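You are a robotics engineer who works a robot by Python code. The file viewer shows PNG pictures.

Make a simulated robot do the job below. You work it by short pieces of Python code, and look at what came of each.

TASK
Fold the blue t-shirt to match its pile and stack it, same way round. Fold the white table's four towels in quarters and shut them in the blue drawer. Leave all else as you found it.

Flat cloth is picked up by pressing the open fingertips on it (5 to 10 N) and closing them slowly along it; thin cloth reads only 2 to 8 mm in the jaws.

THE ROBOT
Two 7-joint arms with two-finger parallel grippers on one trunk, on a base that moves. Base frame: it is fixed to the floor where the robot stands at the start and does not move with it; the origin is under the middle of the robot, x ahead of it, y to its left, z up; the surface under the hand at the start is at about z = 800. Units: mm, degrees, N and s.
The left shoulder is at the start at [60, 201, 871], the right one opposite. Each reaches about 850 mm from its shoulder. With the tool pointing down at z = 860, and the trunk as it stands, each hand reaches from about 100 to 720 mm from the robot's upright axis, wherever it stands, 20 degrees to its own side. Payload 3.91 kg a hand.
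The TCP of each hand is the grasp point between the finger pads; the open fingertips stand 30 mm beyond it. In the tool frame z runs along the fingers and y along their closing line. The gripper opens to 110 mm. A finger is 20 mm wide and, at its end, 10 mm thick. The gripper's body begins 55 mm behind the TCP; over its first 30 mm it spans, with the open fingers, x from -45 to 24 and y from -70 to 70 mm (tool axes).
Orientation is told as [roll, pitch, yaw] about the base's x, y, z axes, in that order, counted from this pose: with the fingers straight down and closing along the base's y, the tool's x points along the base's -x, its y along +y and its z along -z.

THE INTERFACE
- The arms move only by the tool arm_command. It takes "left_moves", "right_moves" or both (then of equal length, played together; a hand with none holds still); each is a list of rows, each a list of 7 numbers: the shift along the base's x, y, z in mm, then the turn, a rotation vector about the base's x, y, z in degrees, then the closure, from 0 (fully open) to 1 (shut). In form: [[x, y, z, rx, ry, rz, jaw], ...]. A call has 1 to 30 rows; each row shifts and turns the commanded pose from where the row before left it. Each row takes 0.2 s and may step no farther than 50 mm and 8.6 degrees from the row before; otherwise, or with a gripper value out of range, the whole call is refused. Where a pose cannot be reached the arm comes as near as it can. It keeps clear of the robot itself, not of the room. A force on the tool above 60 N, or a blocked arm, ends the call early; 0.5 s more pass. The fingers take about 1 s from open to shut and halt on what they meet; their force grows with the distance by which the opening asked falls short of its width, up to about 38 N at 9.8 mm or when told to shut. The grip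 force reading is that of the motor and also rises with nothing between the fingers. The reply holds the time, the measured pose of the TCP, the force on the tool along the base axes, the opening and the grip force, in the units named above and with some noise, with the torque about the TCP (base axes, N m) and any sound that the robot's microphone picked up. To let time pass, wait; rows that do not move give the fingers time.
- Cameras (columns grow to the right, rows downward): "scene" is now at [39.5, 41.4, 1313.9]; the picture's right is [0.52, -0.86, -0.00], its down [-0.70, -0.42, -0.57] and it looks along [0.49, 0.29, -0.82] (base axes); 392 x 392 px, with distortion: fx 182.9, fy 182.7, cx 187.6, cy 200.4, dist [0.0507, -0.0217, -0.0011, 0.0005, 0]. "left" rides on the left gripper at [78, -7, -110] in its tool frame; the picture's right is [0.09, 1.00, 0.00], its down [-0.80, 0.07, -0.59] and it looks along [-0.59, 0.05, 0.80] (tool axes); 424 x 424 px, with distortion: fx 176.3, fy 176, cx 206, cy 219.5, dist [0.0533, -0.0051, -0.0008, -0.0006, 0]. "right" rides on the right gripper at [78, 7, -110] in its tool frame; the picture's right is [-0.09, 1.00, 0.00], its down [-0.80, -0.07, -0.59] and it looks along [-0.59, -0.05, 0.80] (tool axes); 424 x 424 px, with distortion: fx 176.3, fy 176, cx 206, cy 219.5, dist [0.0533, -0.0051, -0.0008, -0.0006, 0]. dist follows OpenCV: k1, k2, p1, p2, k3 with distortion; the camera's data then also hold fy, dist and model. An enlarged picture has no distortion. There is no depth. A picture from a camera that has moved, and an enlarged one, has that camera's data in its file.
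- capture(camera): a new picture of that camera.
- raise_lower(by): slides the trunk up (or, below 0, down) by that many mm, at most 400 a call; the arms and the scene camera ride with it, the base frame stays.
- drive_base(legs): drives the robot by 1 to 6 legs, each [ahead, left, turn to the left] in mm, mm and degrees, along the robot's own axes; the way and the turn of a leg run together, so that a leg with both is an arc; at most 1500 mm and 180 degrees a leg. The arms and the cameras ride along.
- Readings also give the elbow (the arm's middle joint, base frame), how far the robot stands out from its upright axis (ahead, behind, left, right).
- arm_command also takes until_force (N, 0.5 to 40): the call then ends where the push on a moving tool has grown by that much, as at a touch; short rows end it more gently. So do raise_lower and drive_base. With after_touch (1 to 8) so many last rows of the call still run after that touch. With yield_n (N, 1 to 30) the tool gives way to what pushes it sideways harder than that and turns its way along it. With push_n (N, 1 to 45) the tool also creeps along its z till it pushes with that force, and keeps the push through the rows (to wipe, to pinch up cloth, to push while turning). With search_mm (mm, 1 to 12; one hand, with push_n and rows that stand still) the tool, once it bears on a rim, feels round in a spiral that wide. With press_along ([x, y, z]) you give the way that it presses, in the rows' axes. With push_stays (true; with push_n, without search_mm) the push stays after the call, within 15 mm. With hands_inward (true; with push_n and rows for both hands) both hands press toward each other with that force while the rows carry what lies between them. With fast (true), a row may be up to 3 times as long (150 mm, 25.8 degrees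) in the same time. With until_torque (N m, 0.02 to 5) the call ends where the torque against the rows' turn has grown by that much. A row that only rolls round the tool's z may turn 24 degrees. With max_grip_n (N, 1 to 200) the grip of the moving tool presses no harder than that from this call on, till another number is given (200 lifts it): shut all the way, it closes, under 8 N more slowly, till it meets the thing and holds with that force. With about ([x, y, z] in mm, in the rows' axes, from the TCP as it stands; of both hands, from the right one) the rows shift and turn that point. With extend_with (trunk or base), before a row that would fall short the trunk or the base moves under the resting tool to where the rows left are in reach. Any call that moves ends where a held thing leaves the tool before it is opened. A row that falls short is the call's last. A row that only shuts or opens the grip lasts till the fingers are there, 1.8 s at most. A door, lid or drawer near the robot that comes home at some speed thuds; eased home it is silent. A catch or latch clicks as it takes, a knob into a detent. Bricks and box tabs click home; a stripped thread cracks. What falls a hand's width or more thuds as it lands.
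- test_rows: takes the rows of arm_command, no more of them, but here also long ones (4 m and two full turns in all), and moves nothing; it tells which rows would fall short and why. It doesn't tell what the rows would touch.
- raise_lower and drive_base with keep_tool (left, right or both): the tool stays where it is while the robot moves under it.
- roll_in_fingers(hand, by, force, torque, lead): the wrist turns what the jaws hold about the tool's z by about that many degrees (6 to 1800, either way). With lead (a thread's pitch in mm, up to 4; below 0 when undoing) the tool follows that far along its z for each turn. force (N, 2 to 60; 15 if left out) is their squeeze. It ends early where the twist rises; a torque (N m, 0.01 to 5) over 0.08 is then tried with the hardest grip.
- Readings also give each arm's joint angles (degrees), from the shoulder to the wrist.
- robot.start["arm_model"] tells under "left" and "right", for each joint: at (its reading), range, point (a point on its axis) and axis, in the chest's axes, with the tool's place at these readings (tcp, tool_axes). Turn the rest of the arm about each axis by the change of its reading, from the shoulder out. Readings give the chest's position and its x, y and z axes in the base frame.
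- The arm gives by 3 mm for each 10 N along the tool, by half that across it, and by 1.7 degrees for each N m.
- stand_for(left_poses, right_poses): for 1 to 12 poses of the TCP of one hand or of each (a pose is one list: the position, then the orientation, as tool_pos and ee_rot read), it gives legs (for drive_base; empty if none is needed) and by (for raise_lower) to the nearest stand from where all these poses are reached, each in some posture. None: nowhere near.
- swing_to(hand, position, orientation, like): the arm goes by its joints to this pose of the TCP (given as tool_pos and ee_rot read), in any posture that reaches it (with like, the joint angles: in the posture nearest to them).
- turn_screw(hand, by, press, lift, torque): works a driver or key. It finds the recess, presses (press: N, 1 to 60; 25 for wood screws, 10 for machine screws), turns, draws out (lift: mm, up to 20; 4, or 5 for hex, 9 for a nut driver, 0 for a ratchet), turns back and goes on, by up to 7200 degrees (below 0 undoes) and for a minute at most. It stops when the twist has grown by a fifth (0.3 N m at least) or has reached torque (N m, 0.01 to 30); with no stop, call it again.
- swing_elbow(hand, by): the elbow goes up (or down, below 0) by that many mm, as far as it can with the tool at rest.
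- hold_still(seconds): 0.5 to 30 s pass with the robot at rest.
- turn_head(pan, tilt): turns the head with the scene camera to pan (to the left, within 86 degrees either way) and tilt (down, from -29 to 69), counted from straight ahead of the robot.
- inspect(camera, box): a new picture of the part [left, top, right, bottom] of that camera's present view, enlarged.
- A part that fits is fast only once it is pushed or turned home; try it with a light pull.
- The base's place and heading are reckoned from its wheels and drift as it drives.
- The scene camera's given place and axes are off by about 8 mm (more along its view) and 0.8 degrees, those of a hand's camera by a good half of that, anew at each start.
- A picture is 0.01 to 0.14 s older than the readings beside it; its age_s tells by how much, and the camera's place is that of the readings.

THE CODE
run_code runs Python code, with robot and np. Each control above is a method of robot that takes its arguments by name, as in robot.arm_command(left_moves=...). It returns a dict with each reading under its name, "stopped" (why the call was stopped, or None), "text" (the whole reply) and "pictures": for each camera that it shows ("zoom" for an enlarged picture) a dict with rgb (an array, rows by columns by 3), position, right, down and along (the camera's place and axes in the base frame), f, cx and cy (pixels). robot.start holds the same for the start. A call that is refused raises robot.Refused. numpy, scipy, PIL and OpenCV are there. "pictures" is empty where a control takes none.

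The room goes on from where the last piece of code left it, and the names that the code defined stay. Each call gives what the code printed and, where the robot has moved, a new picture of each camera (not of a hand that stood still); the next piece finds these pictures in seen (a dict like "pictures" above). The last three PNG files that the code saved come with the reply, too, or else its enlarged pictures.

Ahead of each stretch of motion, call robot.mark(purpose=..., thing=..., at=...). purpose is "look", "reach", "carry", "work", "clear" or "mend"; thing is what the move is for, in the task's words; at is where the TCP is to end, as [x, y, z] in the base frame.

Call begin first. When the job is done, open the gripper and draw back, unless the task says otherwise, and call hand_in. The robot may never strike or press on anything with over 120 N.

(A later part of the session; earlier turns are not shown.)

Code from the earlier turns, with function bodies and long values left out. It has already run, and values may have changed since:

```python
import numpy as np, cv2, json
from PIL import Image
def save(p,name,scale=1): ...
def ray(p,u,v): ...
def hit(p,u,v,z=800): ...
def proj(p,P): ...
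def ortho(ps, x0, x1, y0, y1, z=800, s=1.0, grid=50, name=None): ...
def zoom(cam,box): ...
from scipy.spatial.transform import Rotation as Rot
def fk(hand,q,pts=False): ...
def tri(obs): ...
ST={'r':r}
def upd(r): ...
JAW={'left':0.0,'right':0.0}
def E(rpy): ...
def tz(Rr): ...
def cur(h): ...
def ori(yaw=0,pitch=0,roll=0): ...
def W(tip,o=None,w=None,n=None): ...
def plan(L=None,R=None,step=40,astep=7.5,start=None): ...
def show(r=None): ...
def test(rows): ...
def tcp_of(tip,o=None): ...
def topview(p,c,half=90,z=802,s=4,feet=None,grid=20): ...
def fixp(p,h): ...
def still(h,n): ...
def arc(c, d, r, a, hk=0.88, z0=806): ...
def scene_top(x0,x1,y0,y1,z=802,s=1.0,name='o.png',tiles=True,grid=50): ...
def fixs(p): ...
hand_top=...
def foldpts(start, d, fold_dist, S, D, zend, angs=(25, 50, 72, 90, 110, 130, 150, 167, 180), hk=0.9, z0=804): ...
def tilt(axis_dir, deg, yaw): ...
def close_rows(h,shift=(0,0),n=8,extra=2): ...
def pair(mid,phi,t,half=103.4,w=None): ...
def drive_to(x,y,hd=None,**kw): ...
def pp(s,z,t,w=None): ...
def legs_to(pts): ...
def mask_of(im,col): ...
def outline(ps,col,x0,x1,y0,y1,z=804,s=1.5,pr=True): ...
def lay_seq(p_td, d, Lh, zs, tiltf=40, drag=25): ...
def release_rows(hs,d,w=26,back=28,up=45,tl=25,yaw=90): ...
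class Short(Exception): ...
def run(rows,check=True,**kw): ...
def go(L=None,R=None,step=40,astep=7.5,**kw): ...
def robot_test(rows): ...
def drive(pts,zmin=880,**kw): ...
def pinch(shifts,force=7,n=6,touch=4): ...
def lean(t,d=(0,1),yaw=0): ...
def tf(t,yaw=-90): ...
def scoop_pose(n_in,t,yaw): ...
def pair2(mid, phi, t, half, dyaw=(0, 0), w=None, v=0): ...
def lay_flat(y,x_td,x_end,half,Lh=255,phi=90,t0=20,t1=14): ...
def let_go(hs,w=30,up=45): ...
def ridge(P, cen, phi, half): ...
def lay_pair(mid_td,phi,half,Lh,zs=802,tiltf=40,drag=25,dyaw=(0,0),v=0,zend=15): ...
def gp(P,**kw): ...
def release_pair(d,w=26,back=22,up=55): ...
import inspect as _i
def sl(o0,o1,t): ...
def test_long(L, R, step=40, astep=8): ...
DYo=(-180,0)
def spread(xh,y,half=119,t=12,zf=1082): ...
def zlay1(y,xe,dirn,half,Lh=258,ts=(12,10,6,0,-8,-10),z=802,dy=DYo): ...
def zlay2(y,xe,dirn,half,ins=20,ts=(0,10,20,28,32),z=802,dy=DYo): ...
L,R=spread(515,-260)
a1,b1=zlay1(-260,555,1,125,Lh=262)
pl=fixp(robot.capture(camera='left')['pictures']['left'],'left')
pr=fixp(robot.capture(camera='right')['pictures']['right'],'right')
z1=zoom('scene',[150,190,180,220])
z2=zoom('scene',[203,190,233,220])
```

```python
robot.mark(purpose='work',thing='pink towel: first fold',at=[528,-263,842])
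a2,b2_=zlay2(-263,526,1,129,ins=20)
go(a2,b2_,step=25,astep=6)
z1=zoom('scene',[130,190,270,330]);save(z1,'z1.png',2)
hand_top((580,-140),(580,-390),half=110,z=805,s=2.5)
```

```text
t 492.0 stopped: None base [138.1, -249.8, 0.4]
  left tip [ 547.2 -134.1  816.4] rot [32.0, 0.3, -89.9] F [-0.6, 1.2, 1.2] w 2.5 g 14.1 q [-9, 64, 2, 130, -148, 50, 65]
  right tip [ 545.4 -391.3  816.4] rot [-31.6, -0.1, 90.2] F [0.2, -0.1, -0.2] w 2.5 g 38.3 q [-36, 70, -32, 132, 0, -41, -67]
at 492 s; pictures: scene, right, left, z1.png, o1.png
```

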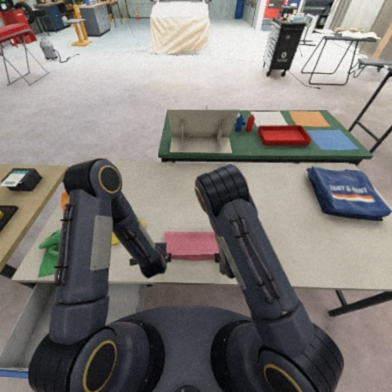

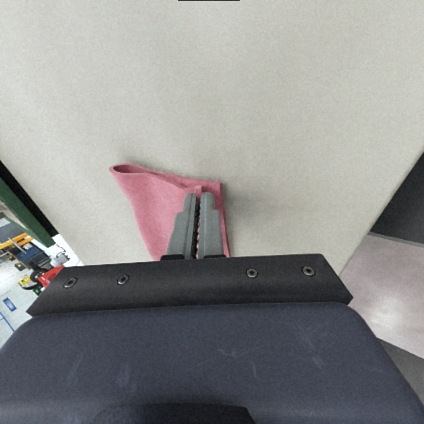

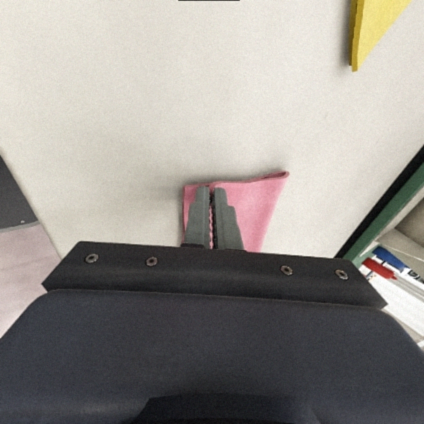

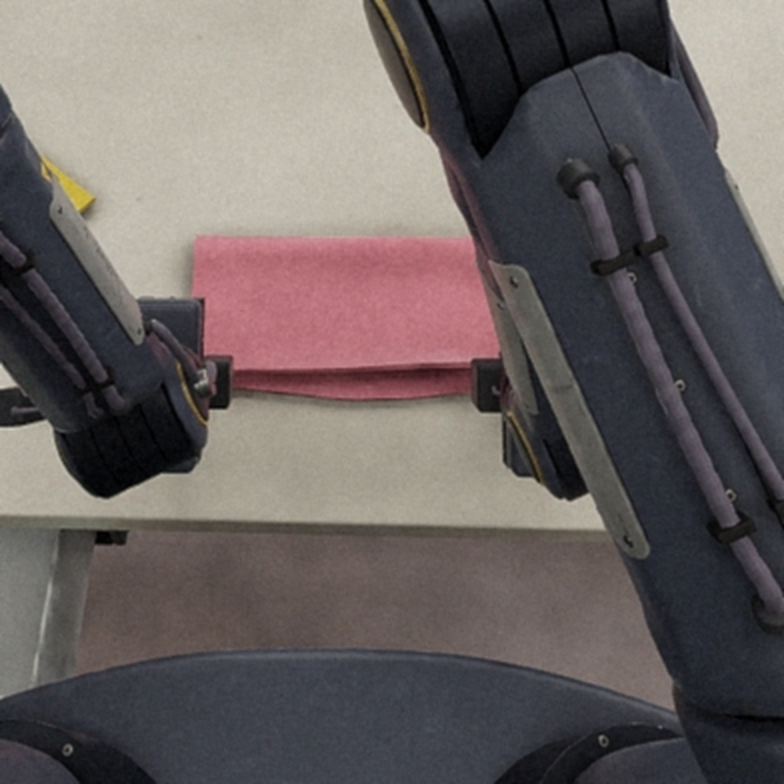

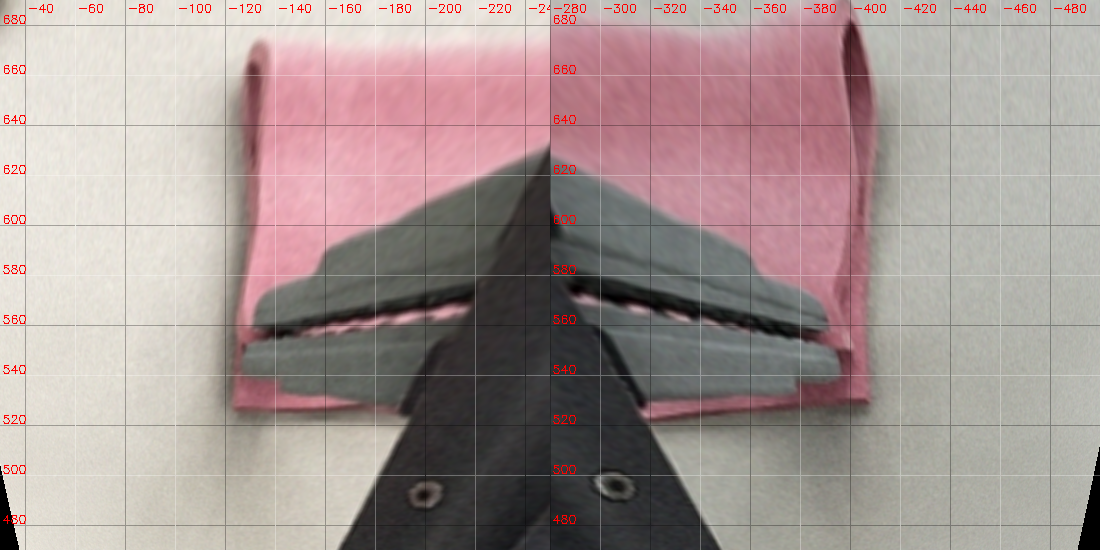

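```python
robot.mark(purpose='work',thing='pink towel: first fold',at=[521,-263,842])
go([W((540,-133,815))],[W((532,-394,815))],step=20)
robot.mark(purpose='clear',thing='pink towel',at=[520,-263,930])
rp=release_pair((-1,0),w=26,back=20,up=70)
go(rp['left'],rp['right'],step=30,astep=7)
scene_top(450,850,-460,-60,z=805,s=2)
hand_top((590,-160),(590,-370),half=120,z=805,s=2.5)
```

```text
t 492.6 stopped: None base [138.1, -249.8, 0.4]
  left tip [ 539.6 -133.5  815.9] rot [32.1, 0.2, -90.0] F [-0.5, -0.1, 1.1] w 2.5 g 13.3 q [-8, 64, 2, 132, -149, 51, 66]
  right tip [ 532.3 -393.5  815.9] rot [-31.7, -0.2, 90.2] F [0.6, 1.4, -0.4] w 2.5 g 37.7 q [-36, 71, -32, 135, 1, -44, -67]
t 495.2 stopped: None base [138.1, -249.7, 0.4]
  left tip [ 515.3 -133.5  896.1] rot [10.2, 0.5, -89.7] F [-0.3, 0.7, 0.2] w 29.5 g 0.0 q [-60, 58, -53, 127, -110, -22, 46]
  right tip [ 507.8 -394.6  894.9] rot [-9.9, -0.2, 90.1] F [0.2, -0.2, -0.4] w 29.5 g 0.1 q [-36, 42, -31, 130, -10, 6, -69]
at 495 s; pictures: scene, right, left, o.png, o1.png
```

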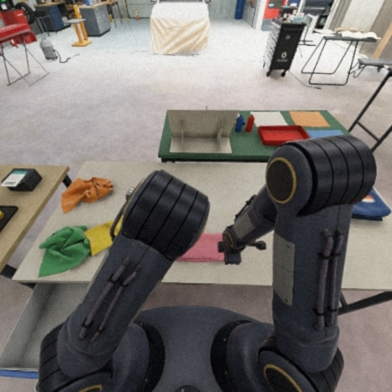

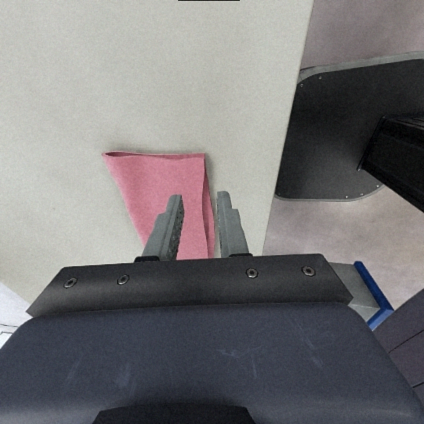

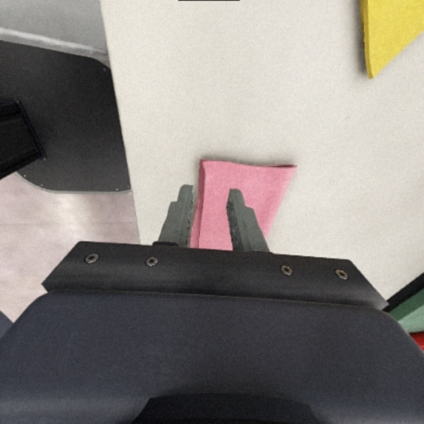

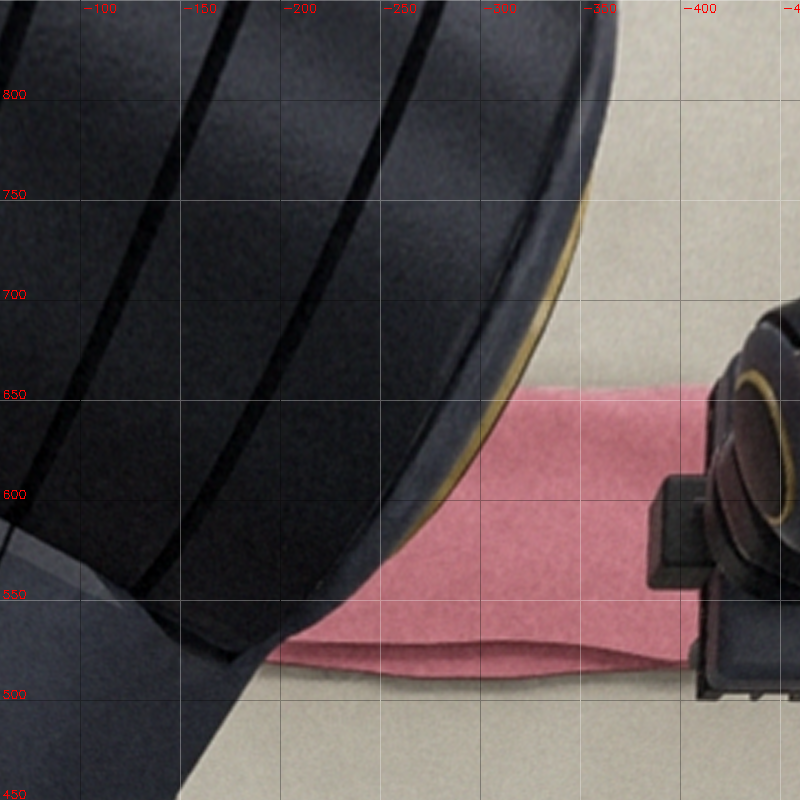

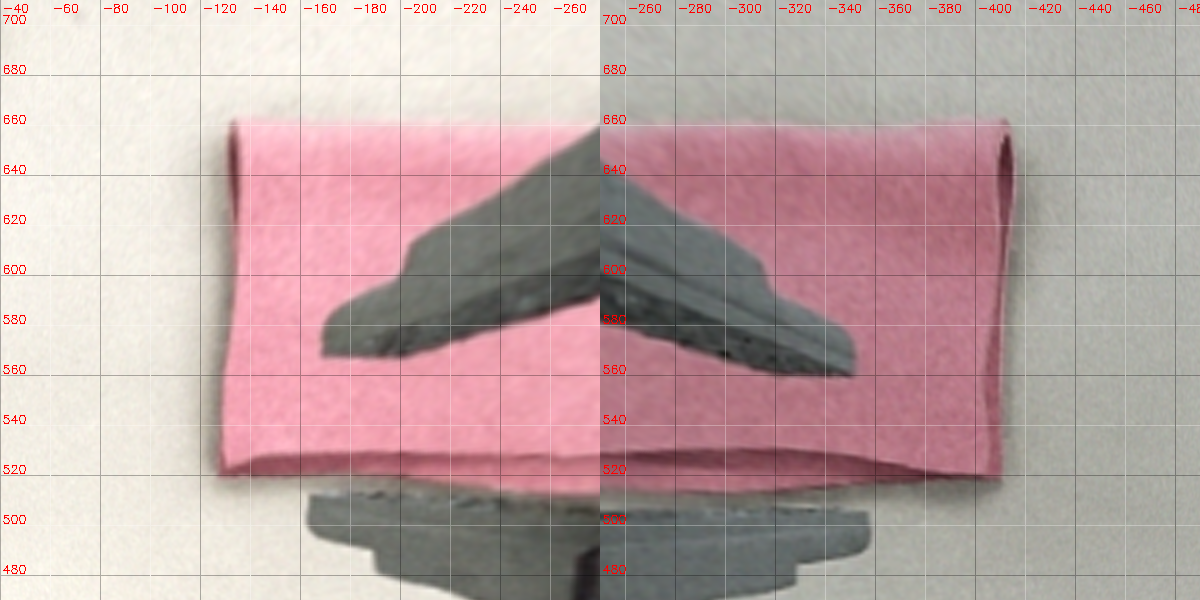

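```python
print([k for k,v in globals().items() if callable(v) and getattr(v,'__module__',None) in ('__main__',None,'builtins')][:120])
am=robot.start['arm_model']
import json
print(json.dumps(am['left'])[:1800])
print({k:v for k,v in ST['r'].items() if 'chest' in k})
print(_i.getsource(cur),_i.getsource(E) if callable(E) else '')
```

```text
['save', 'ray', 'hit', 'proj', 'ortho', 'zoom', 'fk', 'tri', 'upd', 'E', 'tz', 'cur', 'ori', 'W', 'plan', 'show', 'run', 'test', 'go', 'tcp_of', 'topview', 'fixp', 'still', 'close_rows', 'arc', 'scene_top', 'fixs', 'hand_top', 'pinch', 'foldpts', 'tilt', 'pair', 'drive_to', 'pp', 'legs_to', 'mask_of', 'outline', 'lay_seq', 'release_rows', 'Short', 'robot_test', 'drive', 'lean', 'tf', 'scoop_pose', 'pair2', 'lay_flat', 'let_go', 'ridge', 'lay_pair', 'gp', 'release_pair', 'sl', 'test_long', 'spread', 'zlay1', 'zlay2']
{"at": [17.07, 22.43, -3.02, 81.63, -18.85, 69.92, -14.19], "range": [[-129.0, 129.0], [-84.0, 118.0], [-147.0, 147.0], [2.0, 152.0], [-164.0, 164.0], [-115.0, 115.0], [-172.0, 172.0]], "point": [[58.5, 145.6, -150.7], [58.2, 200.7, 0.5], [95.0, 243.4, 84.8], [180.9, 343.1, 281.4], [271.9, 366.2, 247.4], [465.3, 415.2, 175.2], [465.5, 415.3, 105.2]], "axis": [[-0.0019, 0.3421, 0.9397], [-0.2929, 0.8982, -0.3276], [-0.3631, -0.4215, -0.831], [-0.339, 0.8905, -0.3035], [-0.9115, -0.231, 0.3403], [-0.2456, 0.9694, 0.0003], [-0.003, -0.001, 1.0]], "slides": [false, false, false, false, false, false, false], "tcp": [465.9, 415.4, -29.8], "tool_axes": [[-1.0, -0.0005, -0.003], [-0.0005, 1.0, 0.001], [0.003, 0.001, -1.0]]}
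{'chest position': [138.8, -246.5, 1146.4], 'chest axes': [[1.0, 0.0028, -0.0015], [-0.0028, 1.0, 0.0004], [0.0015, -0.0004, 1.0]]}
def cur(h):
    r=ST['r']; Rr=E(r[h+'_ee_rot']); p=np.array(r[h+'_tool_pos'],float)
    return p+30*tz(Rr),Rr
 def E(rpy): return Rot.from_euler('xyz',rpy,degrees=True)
at 495 s; pictures: none, as the robot has not moved
```

```python
from scipy.optimize import least_squares
def FK(h,q,r=None):
    r=r or ST['r'];m=am[h];Rr=Rot.identity();t=np.zeros(3);pts=[]
    for i in range(7):
        ax=np.array(m['axis'][i]);p=np.array(m['point'][i]);pts.append(Rr.apply(p)+t)
        Ri=Rot.from_rotvec(ax/np.linalg.norm(ax)*np.radians(q[i]-m['at'][i]))
        t=Rr.apply(p-Ri.apply(p))+t;Rr=Rr*Ri
    C=np.array(r['chest axes']).T;c=np.array(r['chest position'])
    tcp=C@(Rr.apply(m['tcp'])+t)+c;A=C@Rr.as_matrix()@np.array(m['tool_axes']).T
    return tcp+30*A[:,2],A,np.array([C@p+c for p in pts])
def qof(h): return np.array([v for k,v in ST['r'].items() if 'joint' in k and h in k][0],float)
for h in ('left','right'):
    tip,A,pts=FK(h,qof(h));print(h,tip.round(),cur(h)[0].round(),pts[3].round(),ST['r'][h+'_elbow'])
def IK(h,tip,o,q0,wq=0.02):
    A0=o.apply(np.eye(3)).T@np.diag([-1,1,-1]) if False else None
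    R0=tool_mat(o);rg=np.array(am[h]['range'])
    def f(q):
        t,A,_=FK(h,q);return np.r_[t-tip,200*Rot.from_matrix(A@R0.T).as_rotvec(),wq*(q-q0)]
    s=least_squares(f,np.clip(q0,rg[:,0]+3,rg[:,1]-3),bounds=(rg[:,0]+2,rg[:,1]-2))
    return s.x.round(),np.linalg.norm(s.fun[:6]).round(1),FK(h,s.x)[2][3].round()
def tool_mat(o): return o.as_matrix()@np.diag([-1.,1,-1])
print(np.round(tool_mat(cur('left')[1]),2),np.round(FK('left',qof('left'))[1],2))
```

```text
left [ 514. -134.  897.] [ 515. -134.  896.] [ 340. -219. 1399.] [340.0, -218.0, 1399.0]
right [ 506. -395.  896.] [ 508. -395.  895.] [ 381. -410. 1428.] [382.0, -408.0, 1427.0]
[[-0.01  0.98  0.18]
 [ 1.    0.    0.01]
 [ 0.01  0.18 -0.98]] [[-0.01  0.98  0.18]
 [ 1.    0.    0.01]
 [ 0.01  0.18 -0.98]]
at 495 s; pictures: none, as the robot has not moved
```

```python
def pr2(mid,phi,t,half,w=None,v=12,swap=False):
    # travel direction = Rz(phi)*(0,1); swap puts the left hand at the other end
    P=pair2(mid,phi,t,half,DYo,w,v)
    return P if not swap else [P[1],P[0]]
def fold2_path(e0,e1,half,ins=22,swap=False,tl=25,v=12):
    e0=np.array(e0,float);e1=np.array(e1,float);D=np.linalg.norm(e1-e0);d=(e1-e0)/D;phi=np.degrees(np.arctan2(d[1],d[0]))-90
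    prof=[(10,815,-9),(26,850,-9),(62,892,-5),(112,912,3),(165,910,12),(215,882,tl*.8),(D-ins-12,850,tl),(D-ins,824,tl)]
    return [pr2((*(e0+d*s),z),phi,t,half,None,v,swap) for s,z,t in prof]
for e0,e1 in (((590,-411),(590,-131)),((590,-131),(590,-411))):
    for swap in (False,True):
        P=fold2_path(e0,e1,52,swap=swap)
        out=[]
        for h,k,q0 in (('left',0,[5,55,10,90,-20,50,0]),('right',1,[-5,55,-10,90,0,50,0])):
            q=np.array(q0,float);s=[]
            best=None
            for q7 in (-120,0,120):
                q[6]=q7;r=IK(h,P[0][k]['tip'],P[0][k]['o'],q)
                if best is None or r[1]<best[1]-.5: best=r
            r2=IK(h,P[-1][k]['tip'],P[-1][k]['o'],best[0])
            out.append((h,P[0][k]['tip'][0],best,r2))
        print(e0,swap)
        for o_ in out: print('   ',o_)
        print('   ',test_long([p[0] for p in P],[p[1] for p in P])[:400])
```

```text
(590, -411) False
    ('left', np.float64(642.0), (array([ -32.,  101.,    9.,   21.,  -26.,   86., -136.]), np.float64(0.1), array([ 477., -234., 1145.])), (array([  18.,   69.,   24.,   77.,  -24.,   52., -169.]), np.float64(0.0), array([ 496.,   87., 1230.])))
    ('right', np.float64(538.0), (array([  4.,  52.,  -1., 123.,  49., -12., -56.]), np.float64(0.0), array([ 463., -539., 1336.])), (array([-31.,  85.,  26.,  79., 107., -76., -87.]), np.float64(0.0), array([ 487., -296., 1231.])))
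    left hand would fall short: row 6 (row 6: the arm would meet the other arm; short by 12.0 mm and 2.0 degrees; another posture of the arm reaches the last pose; with extend_with the robot looks for a place from which the rows are in reach)
(590, -411) True
    ('left', np.float64(538.0), (array([-26.,  87.,  34.,  80.,  99., -66., -82.]), np.float64(0.0), array([ 500., -178., 1216.])), (array([ 38.,  63.,  37., 122.,  67., -25., -89.]), np.float64(0.0), array([ 433.,  182., 1226.])))
    ('right', np.float64(642.0), (array([   4.,   64.,    2.,   78.,  -17.,   50., -170.]), np.float64(0.0), array([ 502., -518., 1276.])), (array([ -34.,  103.,   -5.,   20.,  -22.,   95., -135.]), np.float64(0.1), array([ 469., -247., 1140.])))
    left hand would fall short: row 1, 2, 3 (row 1: the arm would meet the other arm; short by 59.0 mm and 18.0 degrees; another posture of the arm reaches the last pose; with extend_with the robot looks for a place from which the rows are in reach)
(590, -131) False
    ('left', np.float64(538.0), (array([ -4.,  55.,  -0., 122.,  54., -14., -51.]), np.float64(0.0), array([ 473.,    2., 1335.])), (array([-35.,  91.,  28.,  67., 109., -80., -91.]), np.float64(0.0), array([ 472., -230., 1210.])))
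    ('right', np.float64(642.0), (array([ -32.,   91.,   -6.,   40.,  -12.,   74., -140.]), np.float64(0.0), array([ 483., -276., 1200.])), (array([  26.,   68.,   30.,   77.,  -31.,   56., -170.]), np.float64(0.0), array([ 479., -622., 1217.])))
    every row is in reach
(590, -131) True
    ('left', np.float64(642.0), (array([   7.,   68.,   16.,   77.,  -32.,   53., -155.]), np.float64(0.0), array([ 507.,   34., 1252.])), (array([ -37.,  111.,   11.,    4.,  -37.,  101., -135.]), np.float64(14.8), array([ 450., -265., 1101.])))
    ('right', np.float64(538.0), (array([-31.,  78.,  18.,  89., 109., -52., -82.]), np.float64(0.0), array([ 481., -315., 1273.])), (array([ 35.,  54.,  23., 122.,  72., -10., -94.]), np.float64(0.0), array([ 422., -663., 1281.])))
    left hand would fall short: row 1, 7, 8 (row 1: the arm would meet the other arm; short by 20.0 mm and 11.0 degrees; no clear posture reaches the last pose from here; it does with the base 71.0 mm ahead and -71.0 to the left; it does with the tool turned by [-21.0, -21.0, -5.0] degrees about the base axes; with extend_with the robot looks for a place from which the rows are in reach)
at 495 s; pictures: scene
```

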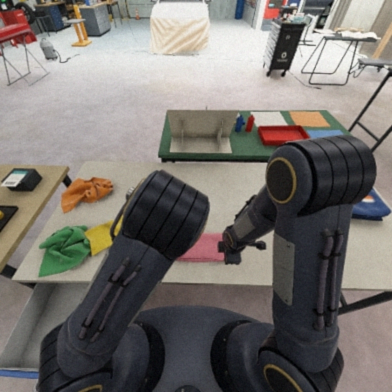

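```python
robot.mark(purpose='reach',thing='pink towel: short edge',at=[532,-135,844])
S0=pr2((590.5,-142,815),177.5,-9,52.5,36)
def tcp_pose(w,dz=0):
    o=w['o'];return list(map(float,w['tip']+[0,0,dz]-30*tz(o))),list(map(float,o.as_euler('xyz',degrees=True)))
pos,rot=tcp_pose(S0[0],70)
print(IK('left',S0[0]['tip']+[0,0,70],S0[0]['o'],np.array([5,45,10,122,-100,20,110.])))
like=IK('left',S0[0]['tip']+[0,0,70],S0[0]['o'],np.array([5,45,10,122,-100,20,110.]))[0]
r=upd(robot.swing_to(hand='left',position=pos,orientation=rot,like=list(map(float,like))));show(r)
S1=pr2((590.5,-142,860),177.5,-9,52.5,36)
L=[W(None,None,36),S1[0],S0[0]];R=[W((625,-290,895),sl(cur('right')[1],S0[1]['o'],.55),36),S1[1],S0[1]]
P=fold2_path((590.5,-132),(590,-411),52.5)
print(robot_test(plan(L,R,40,8)))
print(test_long(L+[p[0] for p in P],R+[p[1] for p in P]))
```

```text
(array([  6.,  43.,  17., 125., -86.,  22.,  84.]), np.float64(0.0), array([ 427.,   62., 1370.]))
t 497.9 stopped: None base [138.1, -249.8, 0.4]
  left tip [ 538.8 -139.3  884.7] rot [-9.4, -11.9, -0.4] F [-0.4, 0.7, 0.1] w 29.5 g 0.0 q [4, 43, 15, 125, -85, 21, 85]
  right tip [ 507.9 -394.4  895.5] rot [-9.9, -0.2, 90.1] F [0.3, -0.2, 0.3] w 29.5 g 0.1 q [-36, 42, -31, 130, -10, 6, -69]
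every row is in reach
every row is in reach
at 498 s; pictures: scene, left
```

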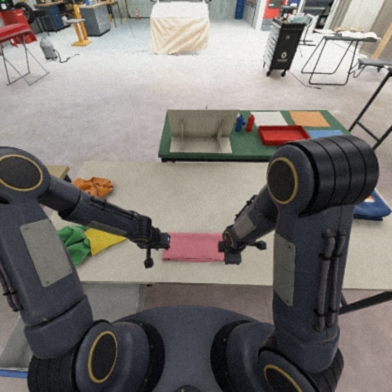

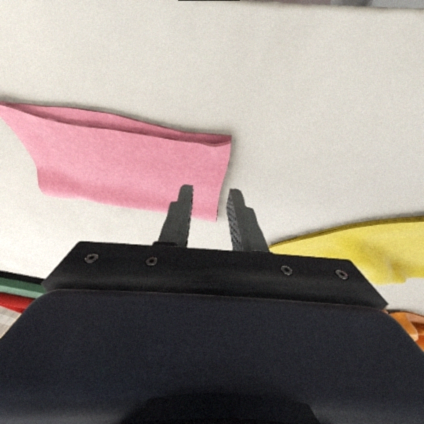

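```python
L=[W(S0[0]['tip']+[0,0,55],None,36),W(S0[0]['tip']+[0,0,30],None,36),S0[0]];R=[W((630,-280,895),sl(cur('right')[1],S0[1]['o'],.6),36),W(S0[1]['tip']+[0,-8,45],S0[1]['o'],36),S0[1]]
go(L,R,step=40,astep=8)
def feet(h):
    p,o=cur(h);w=ST['r'][h+'_opening'] if h+'_opening' in ST['r'] else 110*(1-JAW[h]);return [p+o.apply([0,s*(w/2+5),0]) for s in (1,-1)]
hand_top((560,-150),(620,-150),half=70,z=806,s=4)
zl=zoom('left',[140,120,280,260]);zr=zoom('right',[140,120,280,260])
Image.fromarray(np.hstack([zl['rgb'],zr['rgb']]).astype(np.uint8)).resize((1272,636)).save('z1.png')
```

```text
t 501.9 stopped: None base [138.1, -249.8, 0.4]
  left tip [ 537.5 -139.5  815.7] rot [-9.0, -11.7, -0.6] F [-0.2, 0.9, 0.5] w 35.5 g 0.1 q [8, 56, 14, 122, -114, 24, 108]
  right tip [ 643.3 -144.6  814.7] rot [9.3, -12.0, 175.6] F [0.3, 0.6, -0.5] w 35.5 g 0.1 q [-27, 90, 6, 42, -24, 75, -134]
at 502 s; pictures: scene, right, left, o1.png, z1.png
```

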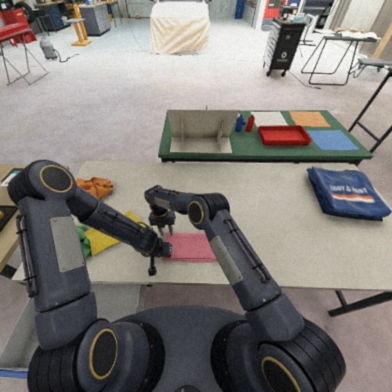

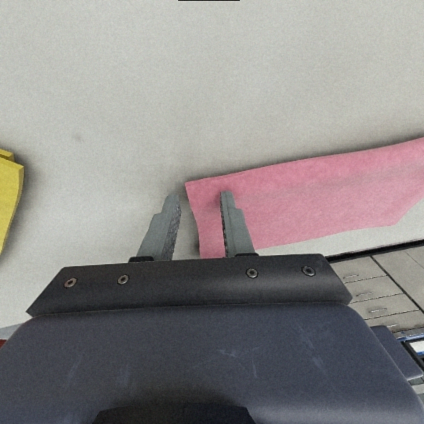

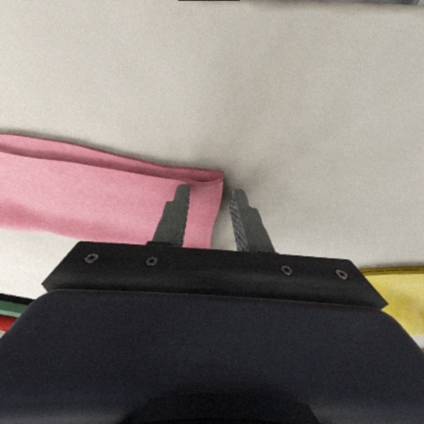

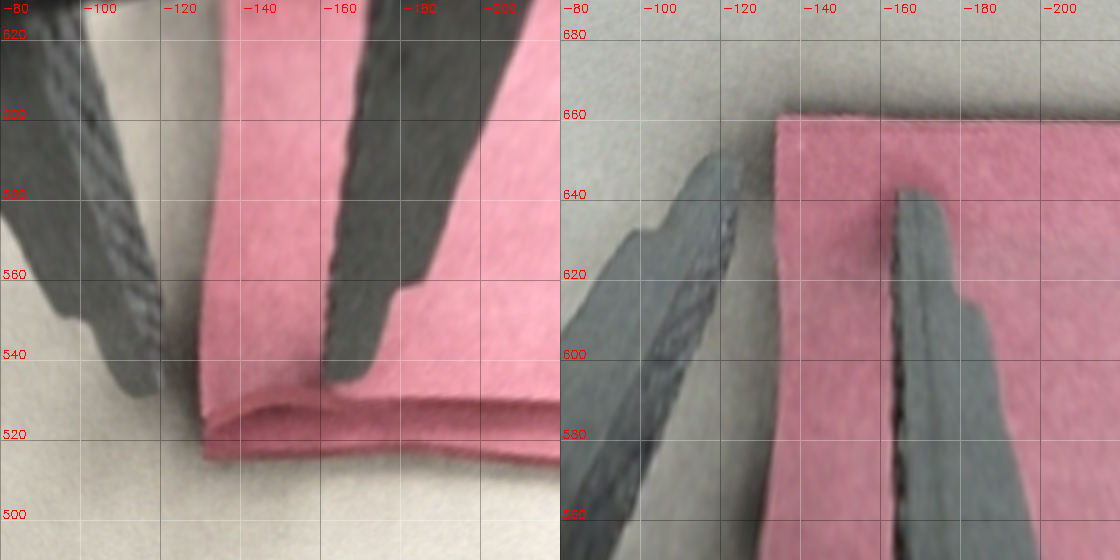

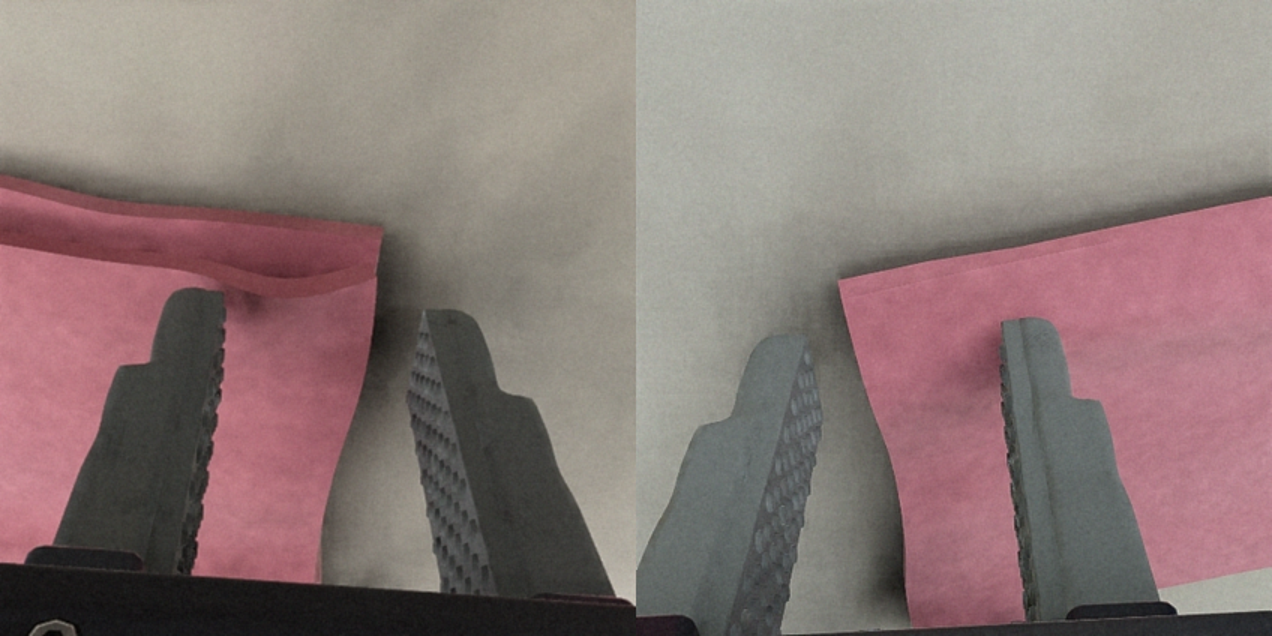

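```python
robot.mark(purpose='work',thing='pink towel: pinch the short edge',at=[534,-148,837])
rows={'left':[[1.2,0,-1.5,0,0,0,JAW['left']]]*2+still('left',2)+close_rows('left',(0,-12),n=6,extra=1),'right':[[0,0,-1.5,0,0,0,JAW['right']]]*2+still('right',2)+close_rows('right',(0,-12),n=6,extra=1)}
r=run(rows,push_n=7);show(r)
def hz(name='z1.png',box=[140,120,280,260]):
    zl=zoom('left',box);zr=zoom('right',box)
    Image.fromarray(np.hstack([zl['rgb'],zr['rgb']]).astype(np.uint8)).resize((1272,636)).save(name)
hz('z0.png')
def wid(h): return [v for k,v in ST['r'].items() if h in k and ('open' in k or 'width' in k)][0]
print(wid('left'),wid('right'))
if min(wid('left'),wid('right'))>1:
    robot.mark(purpose='work',thing='pink towel: second fold',at=[590,-158,865])
    go([W(cur('left')[0]+[0,-6,28])],[W(cur('right')[0]+[0,-6,28])],step=15)
    hz('z1.png',[110,100,310,300])
```

```text
t 504.4 stopped: None base [138.1, -249.7, 0.4]
  left tip [ 542.3 -152.7  806.4] rot [-9.3, -11.7, -0.4] F [0.3, 2.2, 5.2] w 8.0 g 7.8 q [8, 59, 15, 120, -114, 25, 109]
  right tip [ 641.1 -156.9  805.3] rot [9.4, -11.8, 175.4] F [-0.9, 1.9, 6.6] w 8.5 g 8.0 q [-26, 90, 5, 45, -25, 72, -133]
8.0 8.5
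t 505.8 stopped: None base [138.1, -249.8, 0.4]
  left tip [ 541.8 -159.   832.1] rot [-9.3, -11.6, -0.5] F [0.6, 0.5, 0.2] w 3.5 g 38.5 q [5, 54, 15, 122, -106, 24, 104]
  right tip [ 640.8 -163.9  830.6] rot [9.5, -12.0, 175.4] F [-0.4, 0.5, -0.4] w 3.8 g 37.7 q [-26, 86, 5, 49, -25, 73, -133]
at 506 s; pictures: scene, right, left, z0.png, z1.png
```

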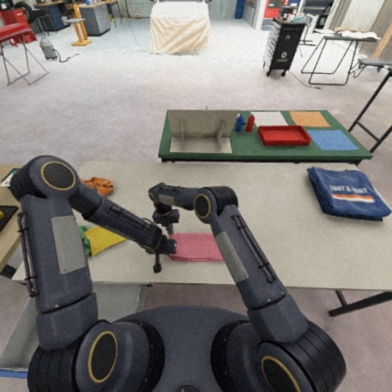

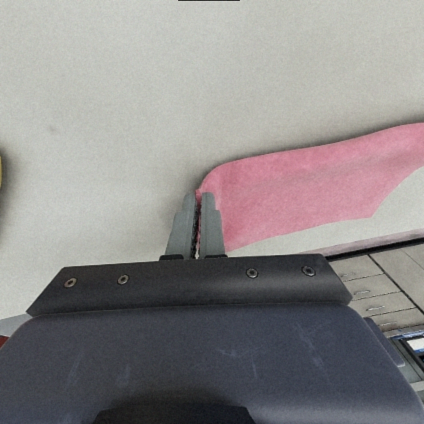

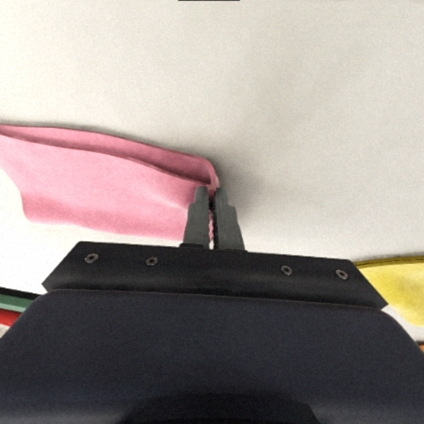

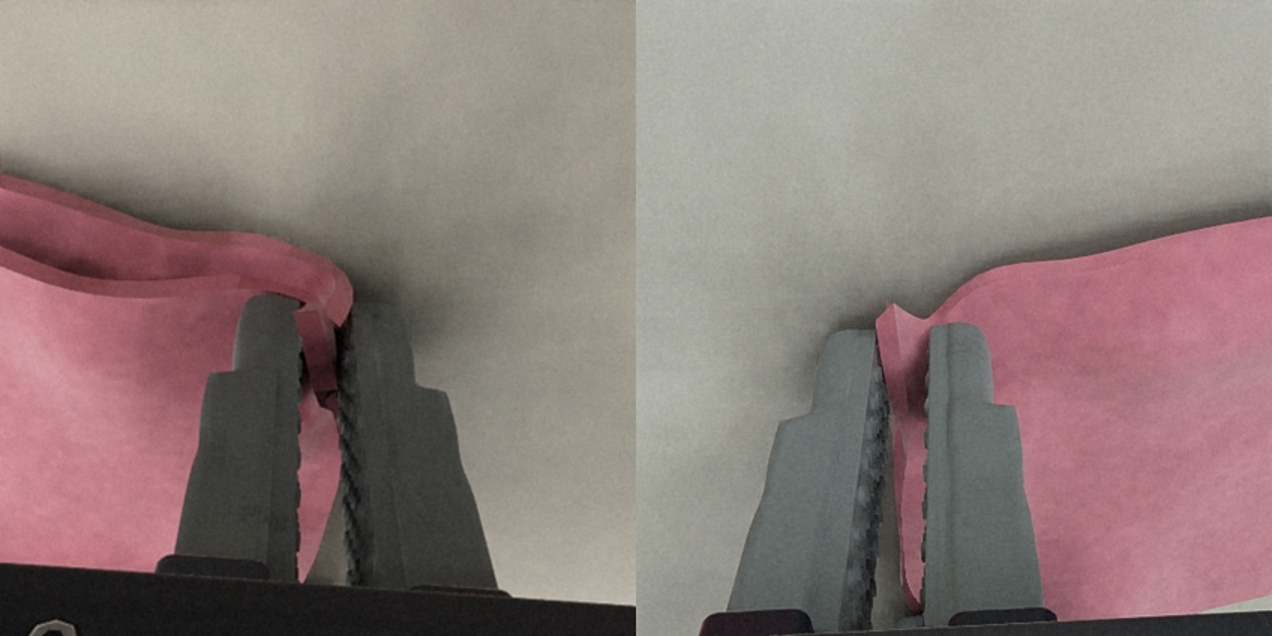

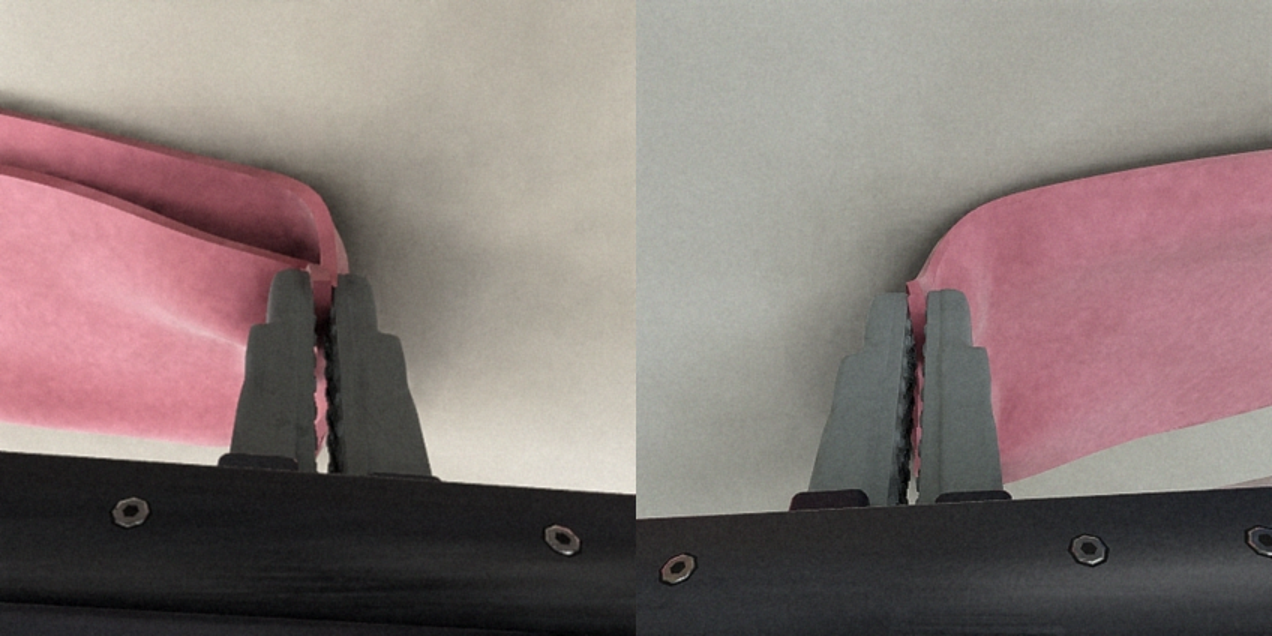

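```python
robot.mark(purpose='work',thing='pink towel: second fold',at=[591,-405,850])
prof=[(-178,865,-8,177.5),(-208,895,-4,177.8),(-252,912,3,178),(-302,910,12,178),(-347,886,20,178),(-376,854,25,178),(-392,826,27,178)]
P=[pr2((591.3,y,z),ph,t,50.5) for y,z,t,ph in prof]
gp(P,step=25,astep=6)
hand_top((560,-350),(620,-350),half=100,z=810,s=3)
hz('z1.png',[110,100,310,300])
```

```text
t 509.7 stopped: None base [138.1, -249.8, 0.4]
  left tip [ 539.8 -393.1  826.5] rot [27.7, -10.9, -7.8] F [3.1, 0.7, 0.9] w 3.5 g 37.4 q [-42, 89, 20, 66, -63, 76, 85]
  right tip [ 641.3 -395.2  826.8] rot [-27.9, -10.6, -176.1] F [-2.4, 1.1, 3.4] w 3.2 g 36.5 q [31, 69, 35, 79, -34, 56, -168]
at 510 s; pictures: scene, right, left, o1.png, z1.png
```

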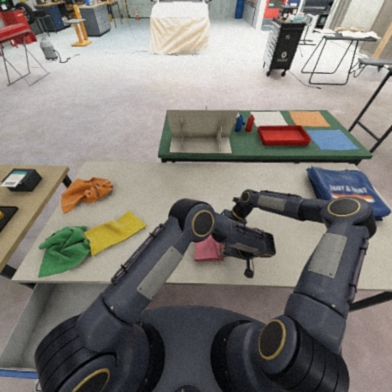

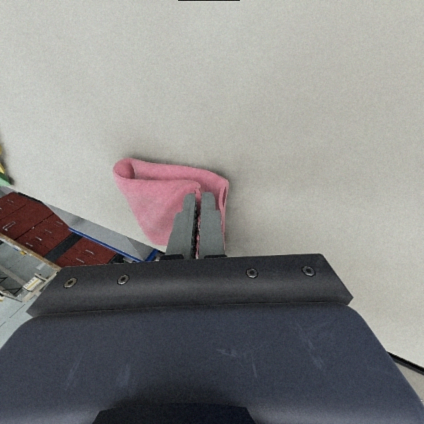

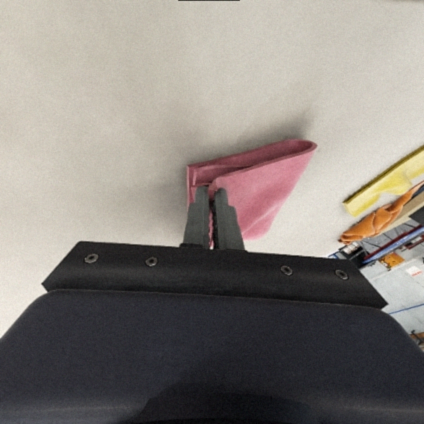

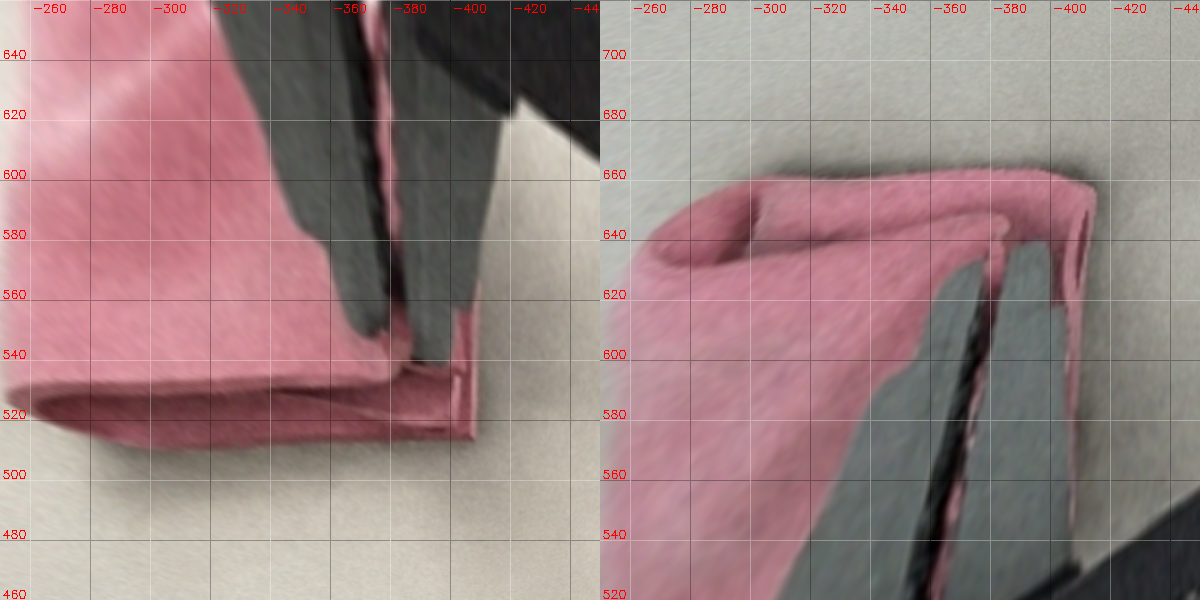

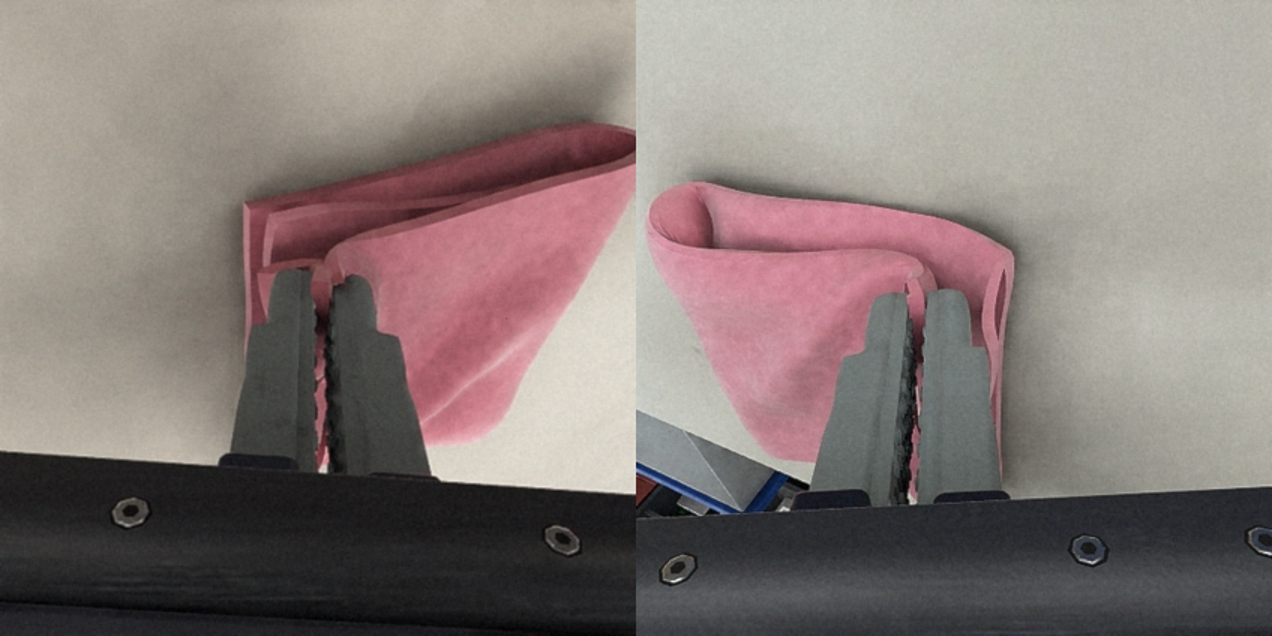

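```python
robot.mark(purpose='clear',thing='pink towel',at=[590,-430,930])
pl_,ol_=cur('left');pr_,or_=cur('right')
L=[W(pl_+[0,-4,-2])];R=[W(pr_+[-1,-5,-2])]
for h,p,o,out,sx in (('left',pl_+[0,-4,-2],ol_,L,-1),('right',pr_+[-1,-5,-2],or_,R,1)):
    ax=np.cross([0,0,1.],[0,-1,0])
    o1=Rot.from_rotvec(-ax*np.radians(4))*o;o2=Rot.from_rotvec(-ax*np.radians(22))*o
    out+=[W(p+[0,0,1.2],None,16),W(p+[0,0,2.4],None,26),W(p+[0,0,3.6],None,26),W(p+[0,-18,12],o1,26,n=2),W(p+[sx*8,-22,80],o2,30)]
go(L,R,step=30,astep=7)
hand_top((585,-340),(595,-340),half=100,z=812,s=3)
hz('z1.png',[80,60,340,320])
```

```text
t 512.9 stopped: None base [138.1, -249.8, 0.4]
  left tip [ 533.  -417.7  904.1] rot [5.5, -12.8, -3.4] F [-0.3, 1.2, 0.1] w 28.5 g 0.0 q [-35, 71, 26, 84, -64, 60, 92]
  right tip [ 649.3 -421.3  903.6] rot [-5.4, -10.9, 179.2] F [0.4, 0.3, 0.3] w 30.2 g 0.0 q [18, 56, 29, 81, -42, 66, -150]
at 513 s; pictures: scene, right, left, o1.png, z1.png
```

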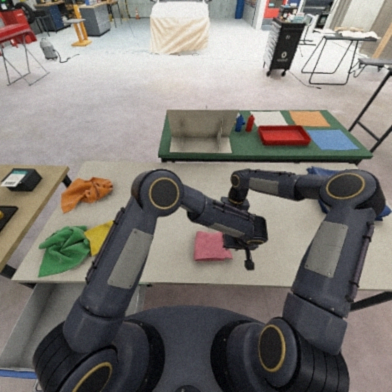

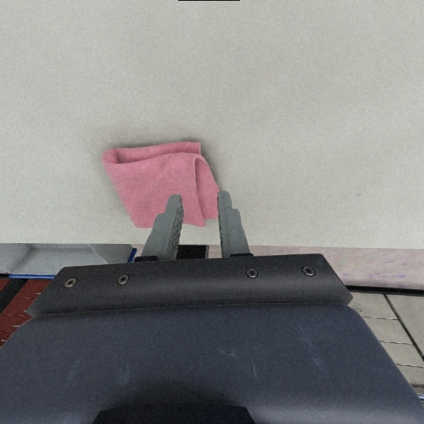

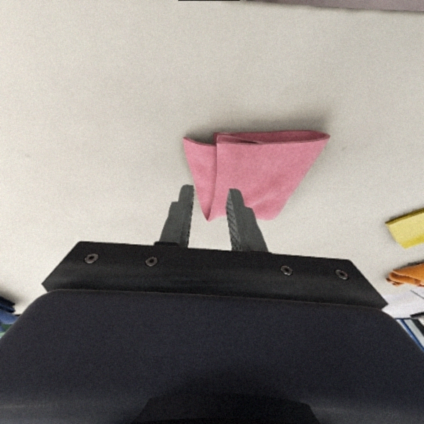

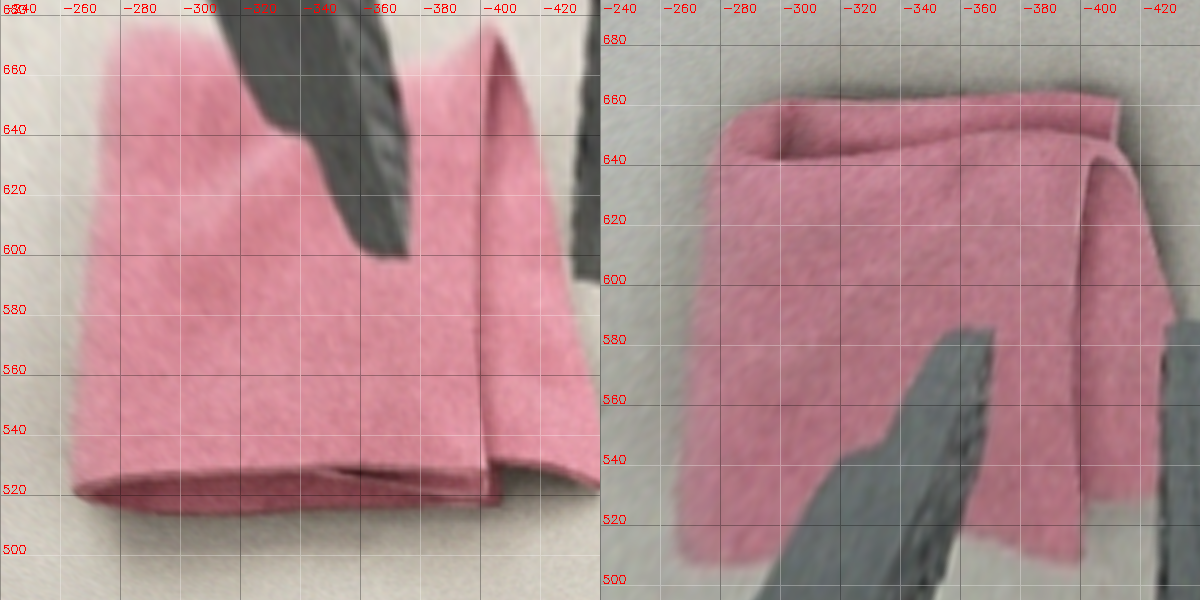

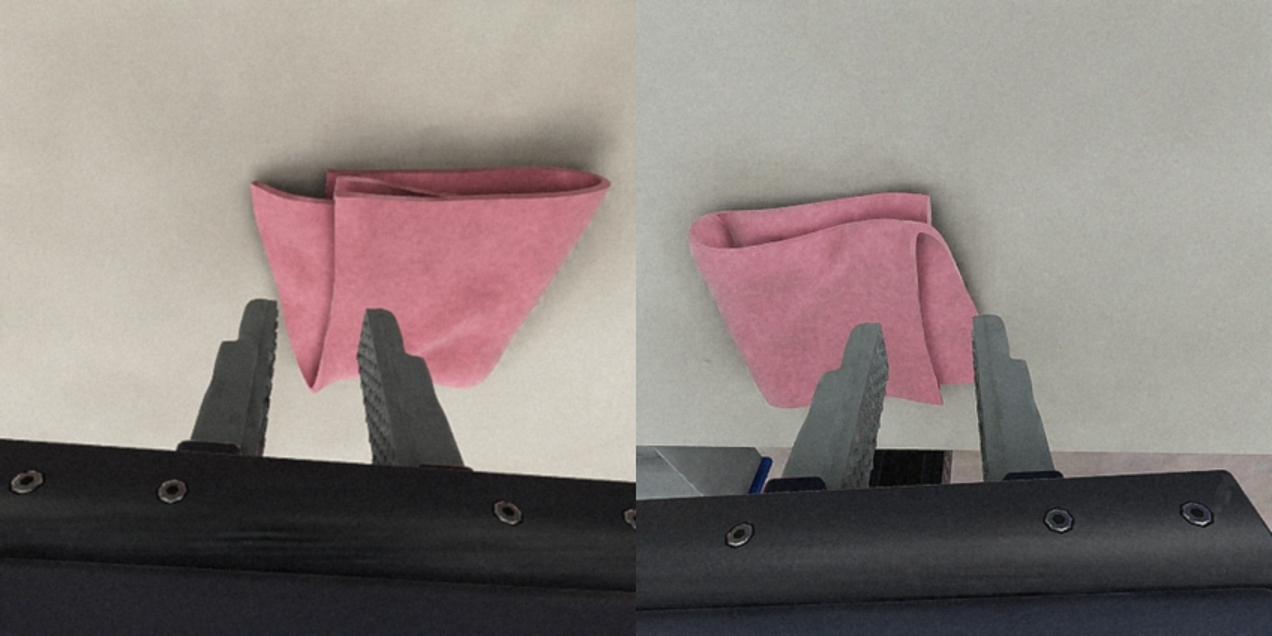

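```python
robot.mark(purpose='reach',thing='pink towel, folded',at=[655,-340,855])
o10=scoop_pose((-1,0),10,90)
L=[W((520,-270,950),ori(-15),32),W((500,-110,975),ori(-30),32)]
R=[W((655,-365,885),sl(cur('right')[1],o10,.7),44),W((650,-340,838),o10,44)]
go(L,R,step=40,astep=8)
hand_top(None,(620,-340),half=110,z=812,s=3.5,fr=[(650,-340,90,44)])
zr=zoom('right',[90,80,330,320]);save(zr,'z1.png',2)
```

```text
t 516.5 stopped: None base [138.1, -249.8, 0.4]
  left tip [ 499.3 -109.2  975.2] rot [-0.1, 0.0, -29.7] F [-0.4, -0.2, 0.4] w 31.5 g 0.0 q [19, 33, 43, 122, -53, 54, 30]
  right tip [ 649.5 -338.8  838.2] rot [10.4, 0.0, 90.4] F [0.4, 0.6, -0.1] w 42.2 g 0.2 q [-4, 66, 7, 77, -30, 55, -59]
at 517 s; pictures: scene, right, left, o1.png, z1.png
```

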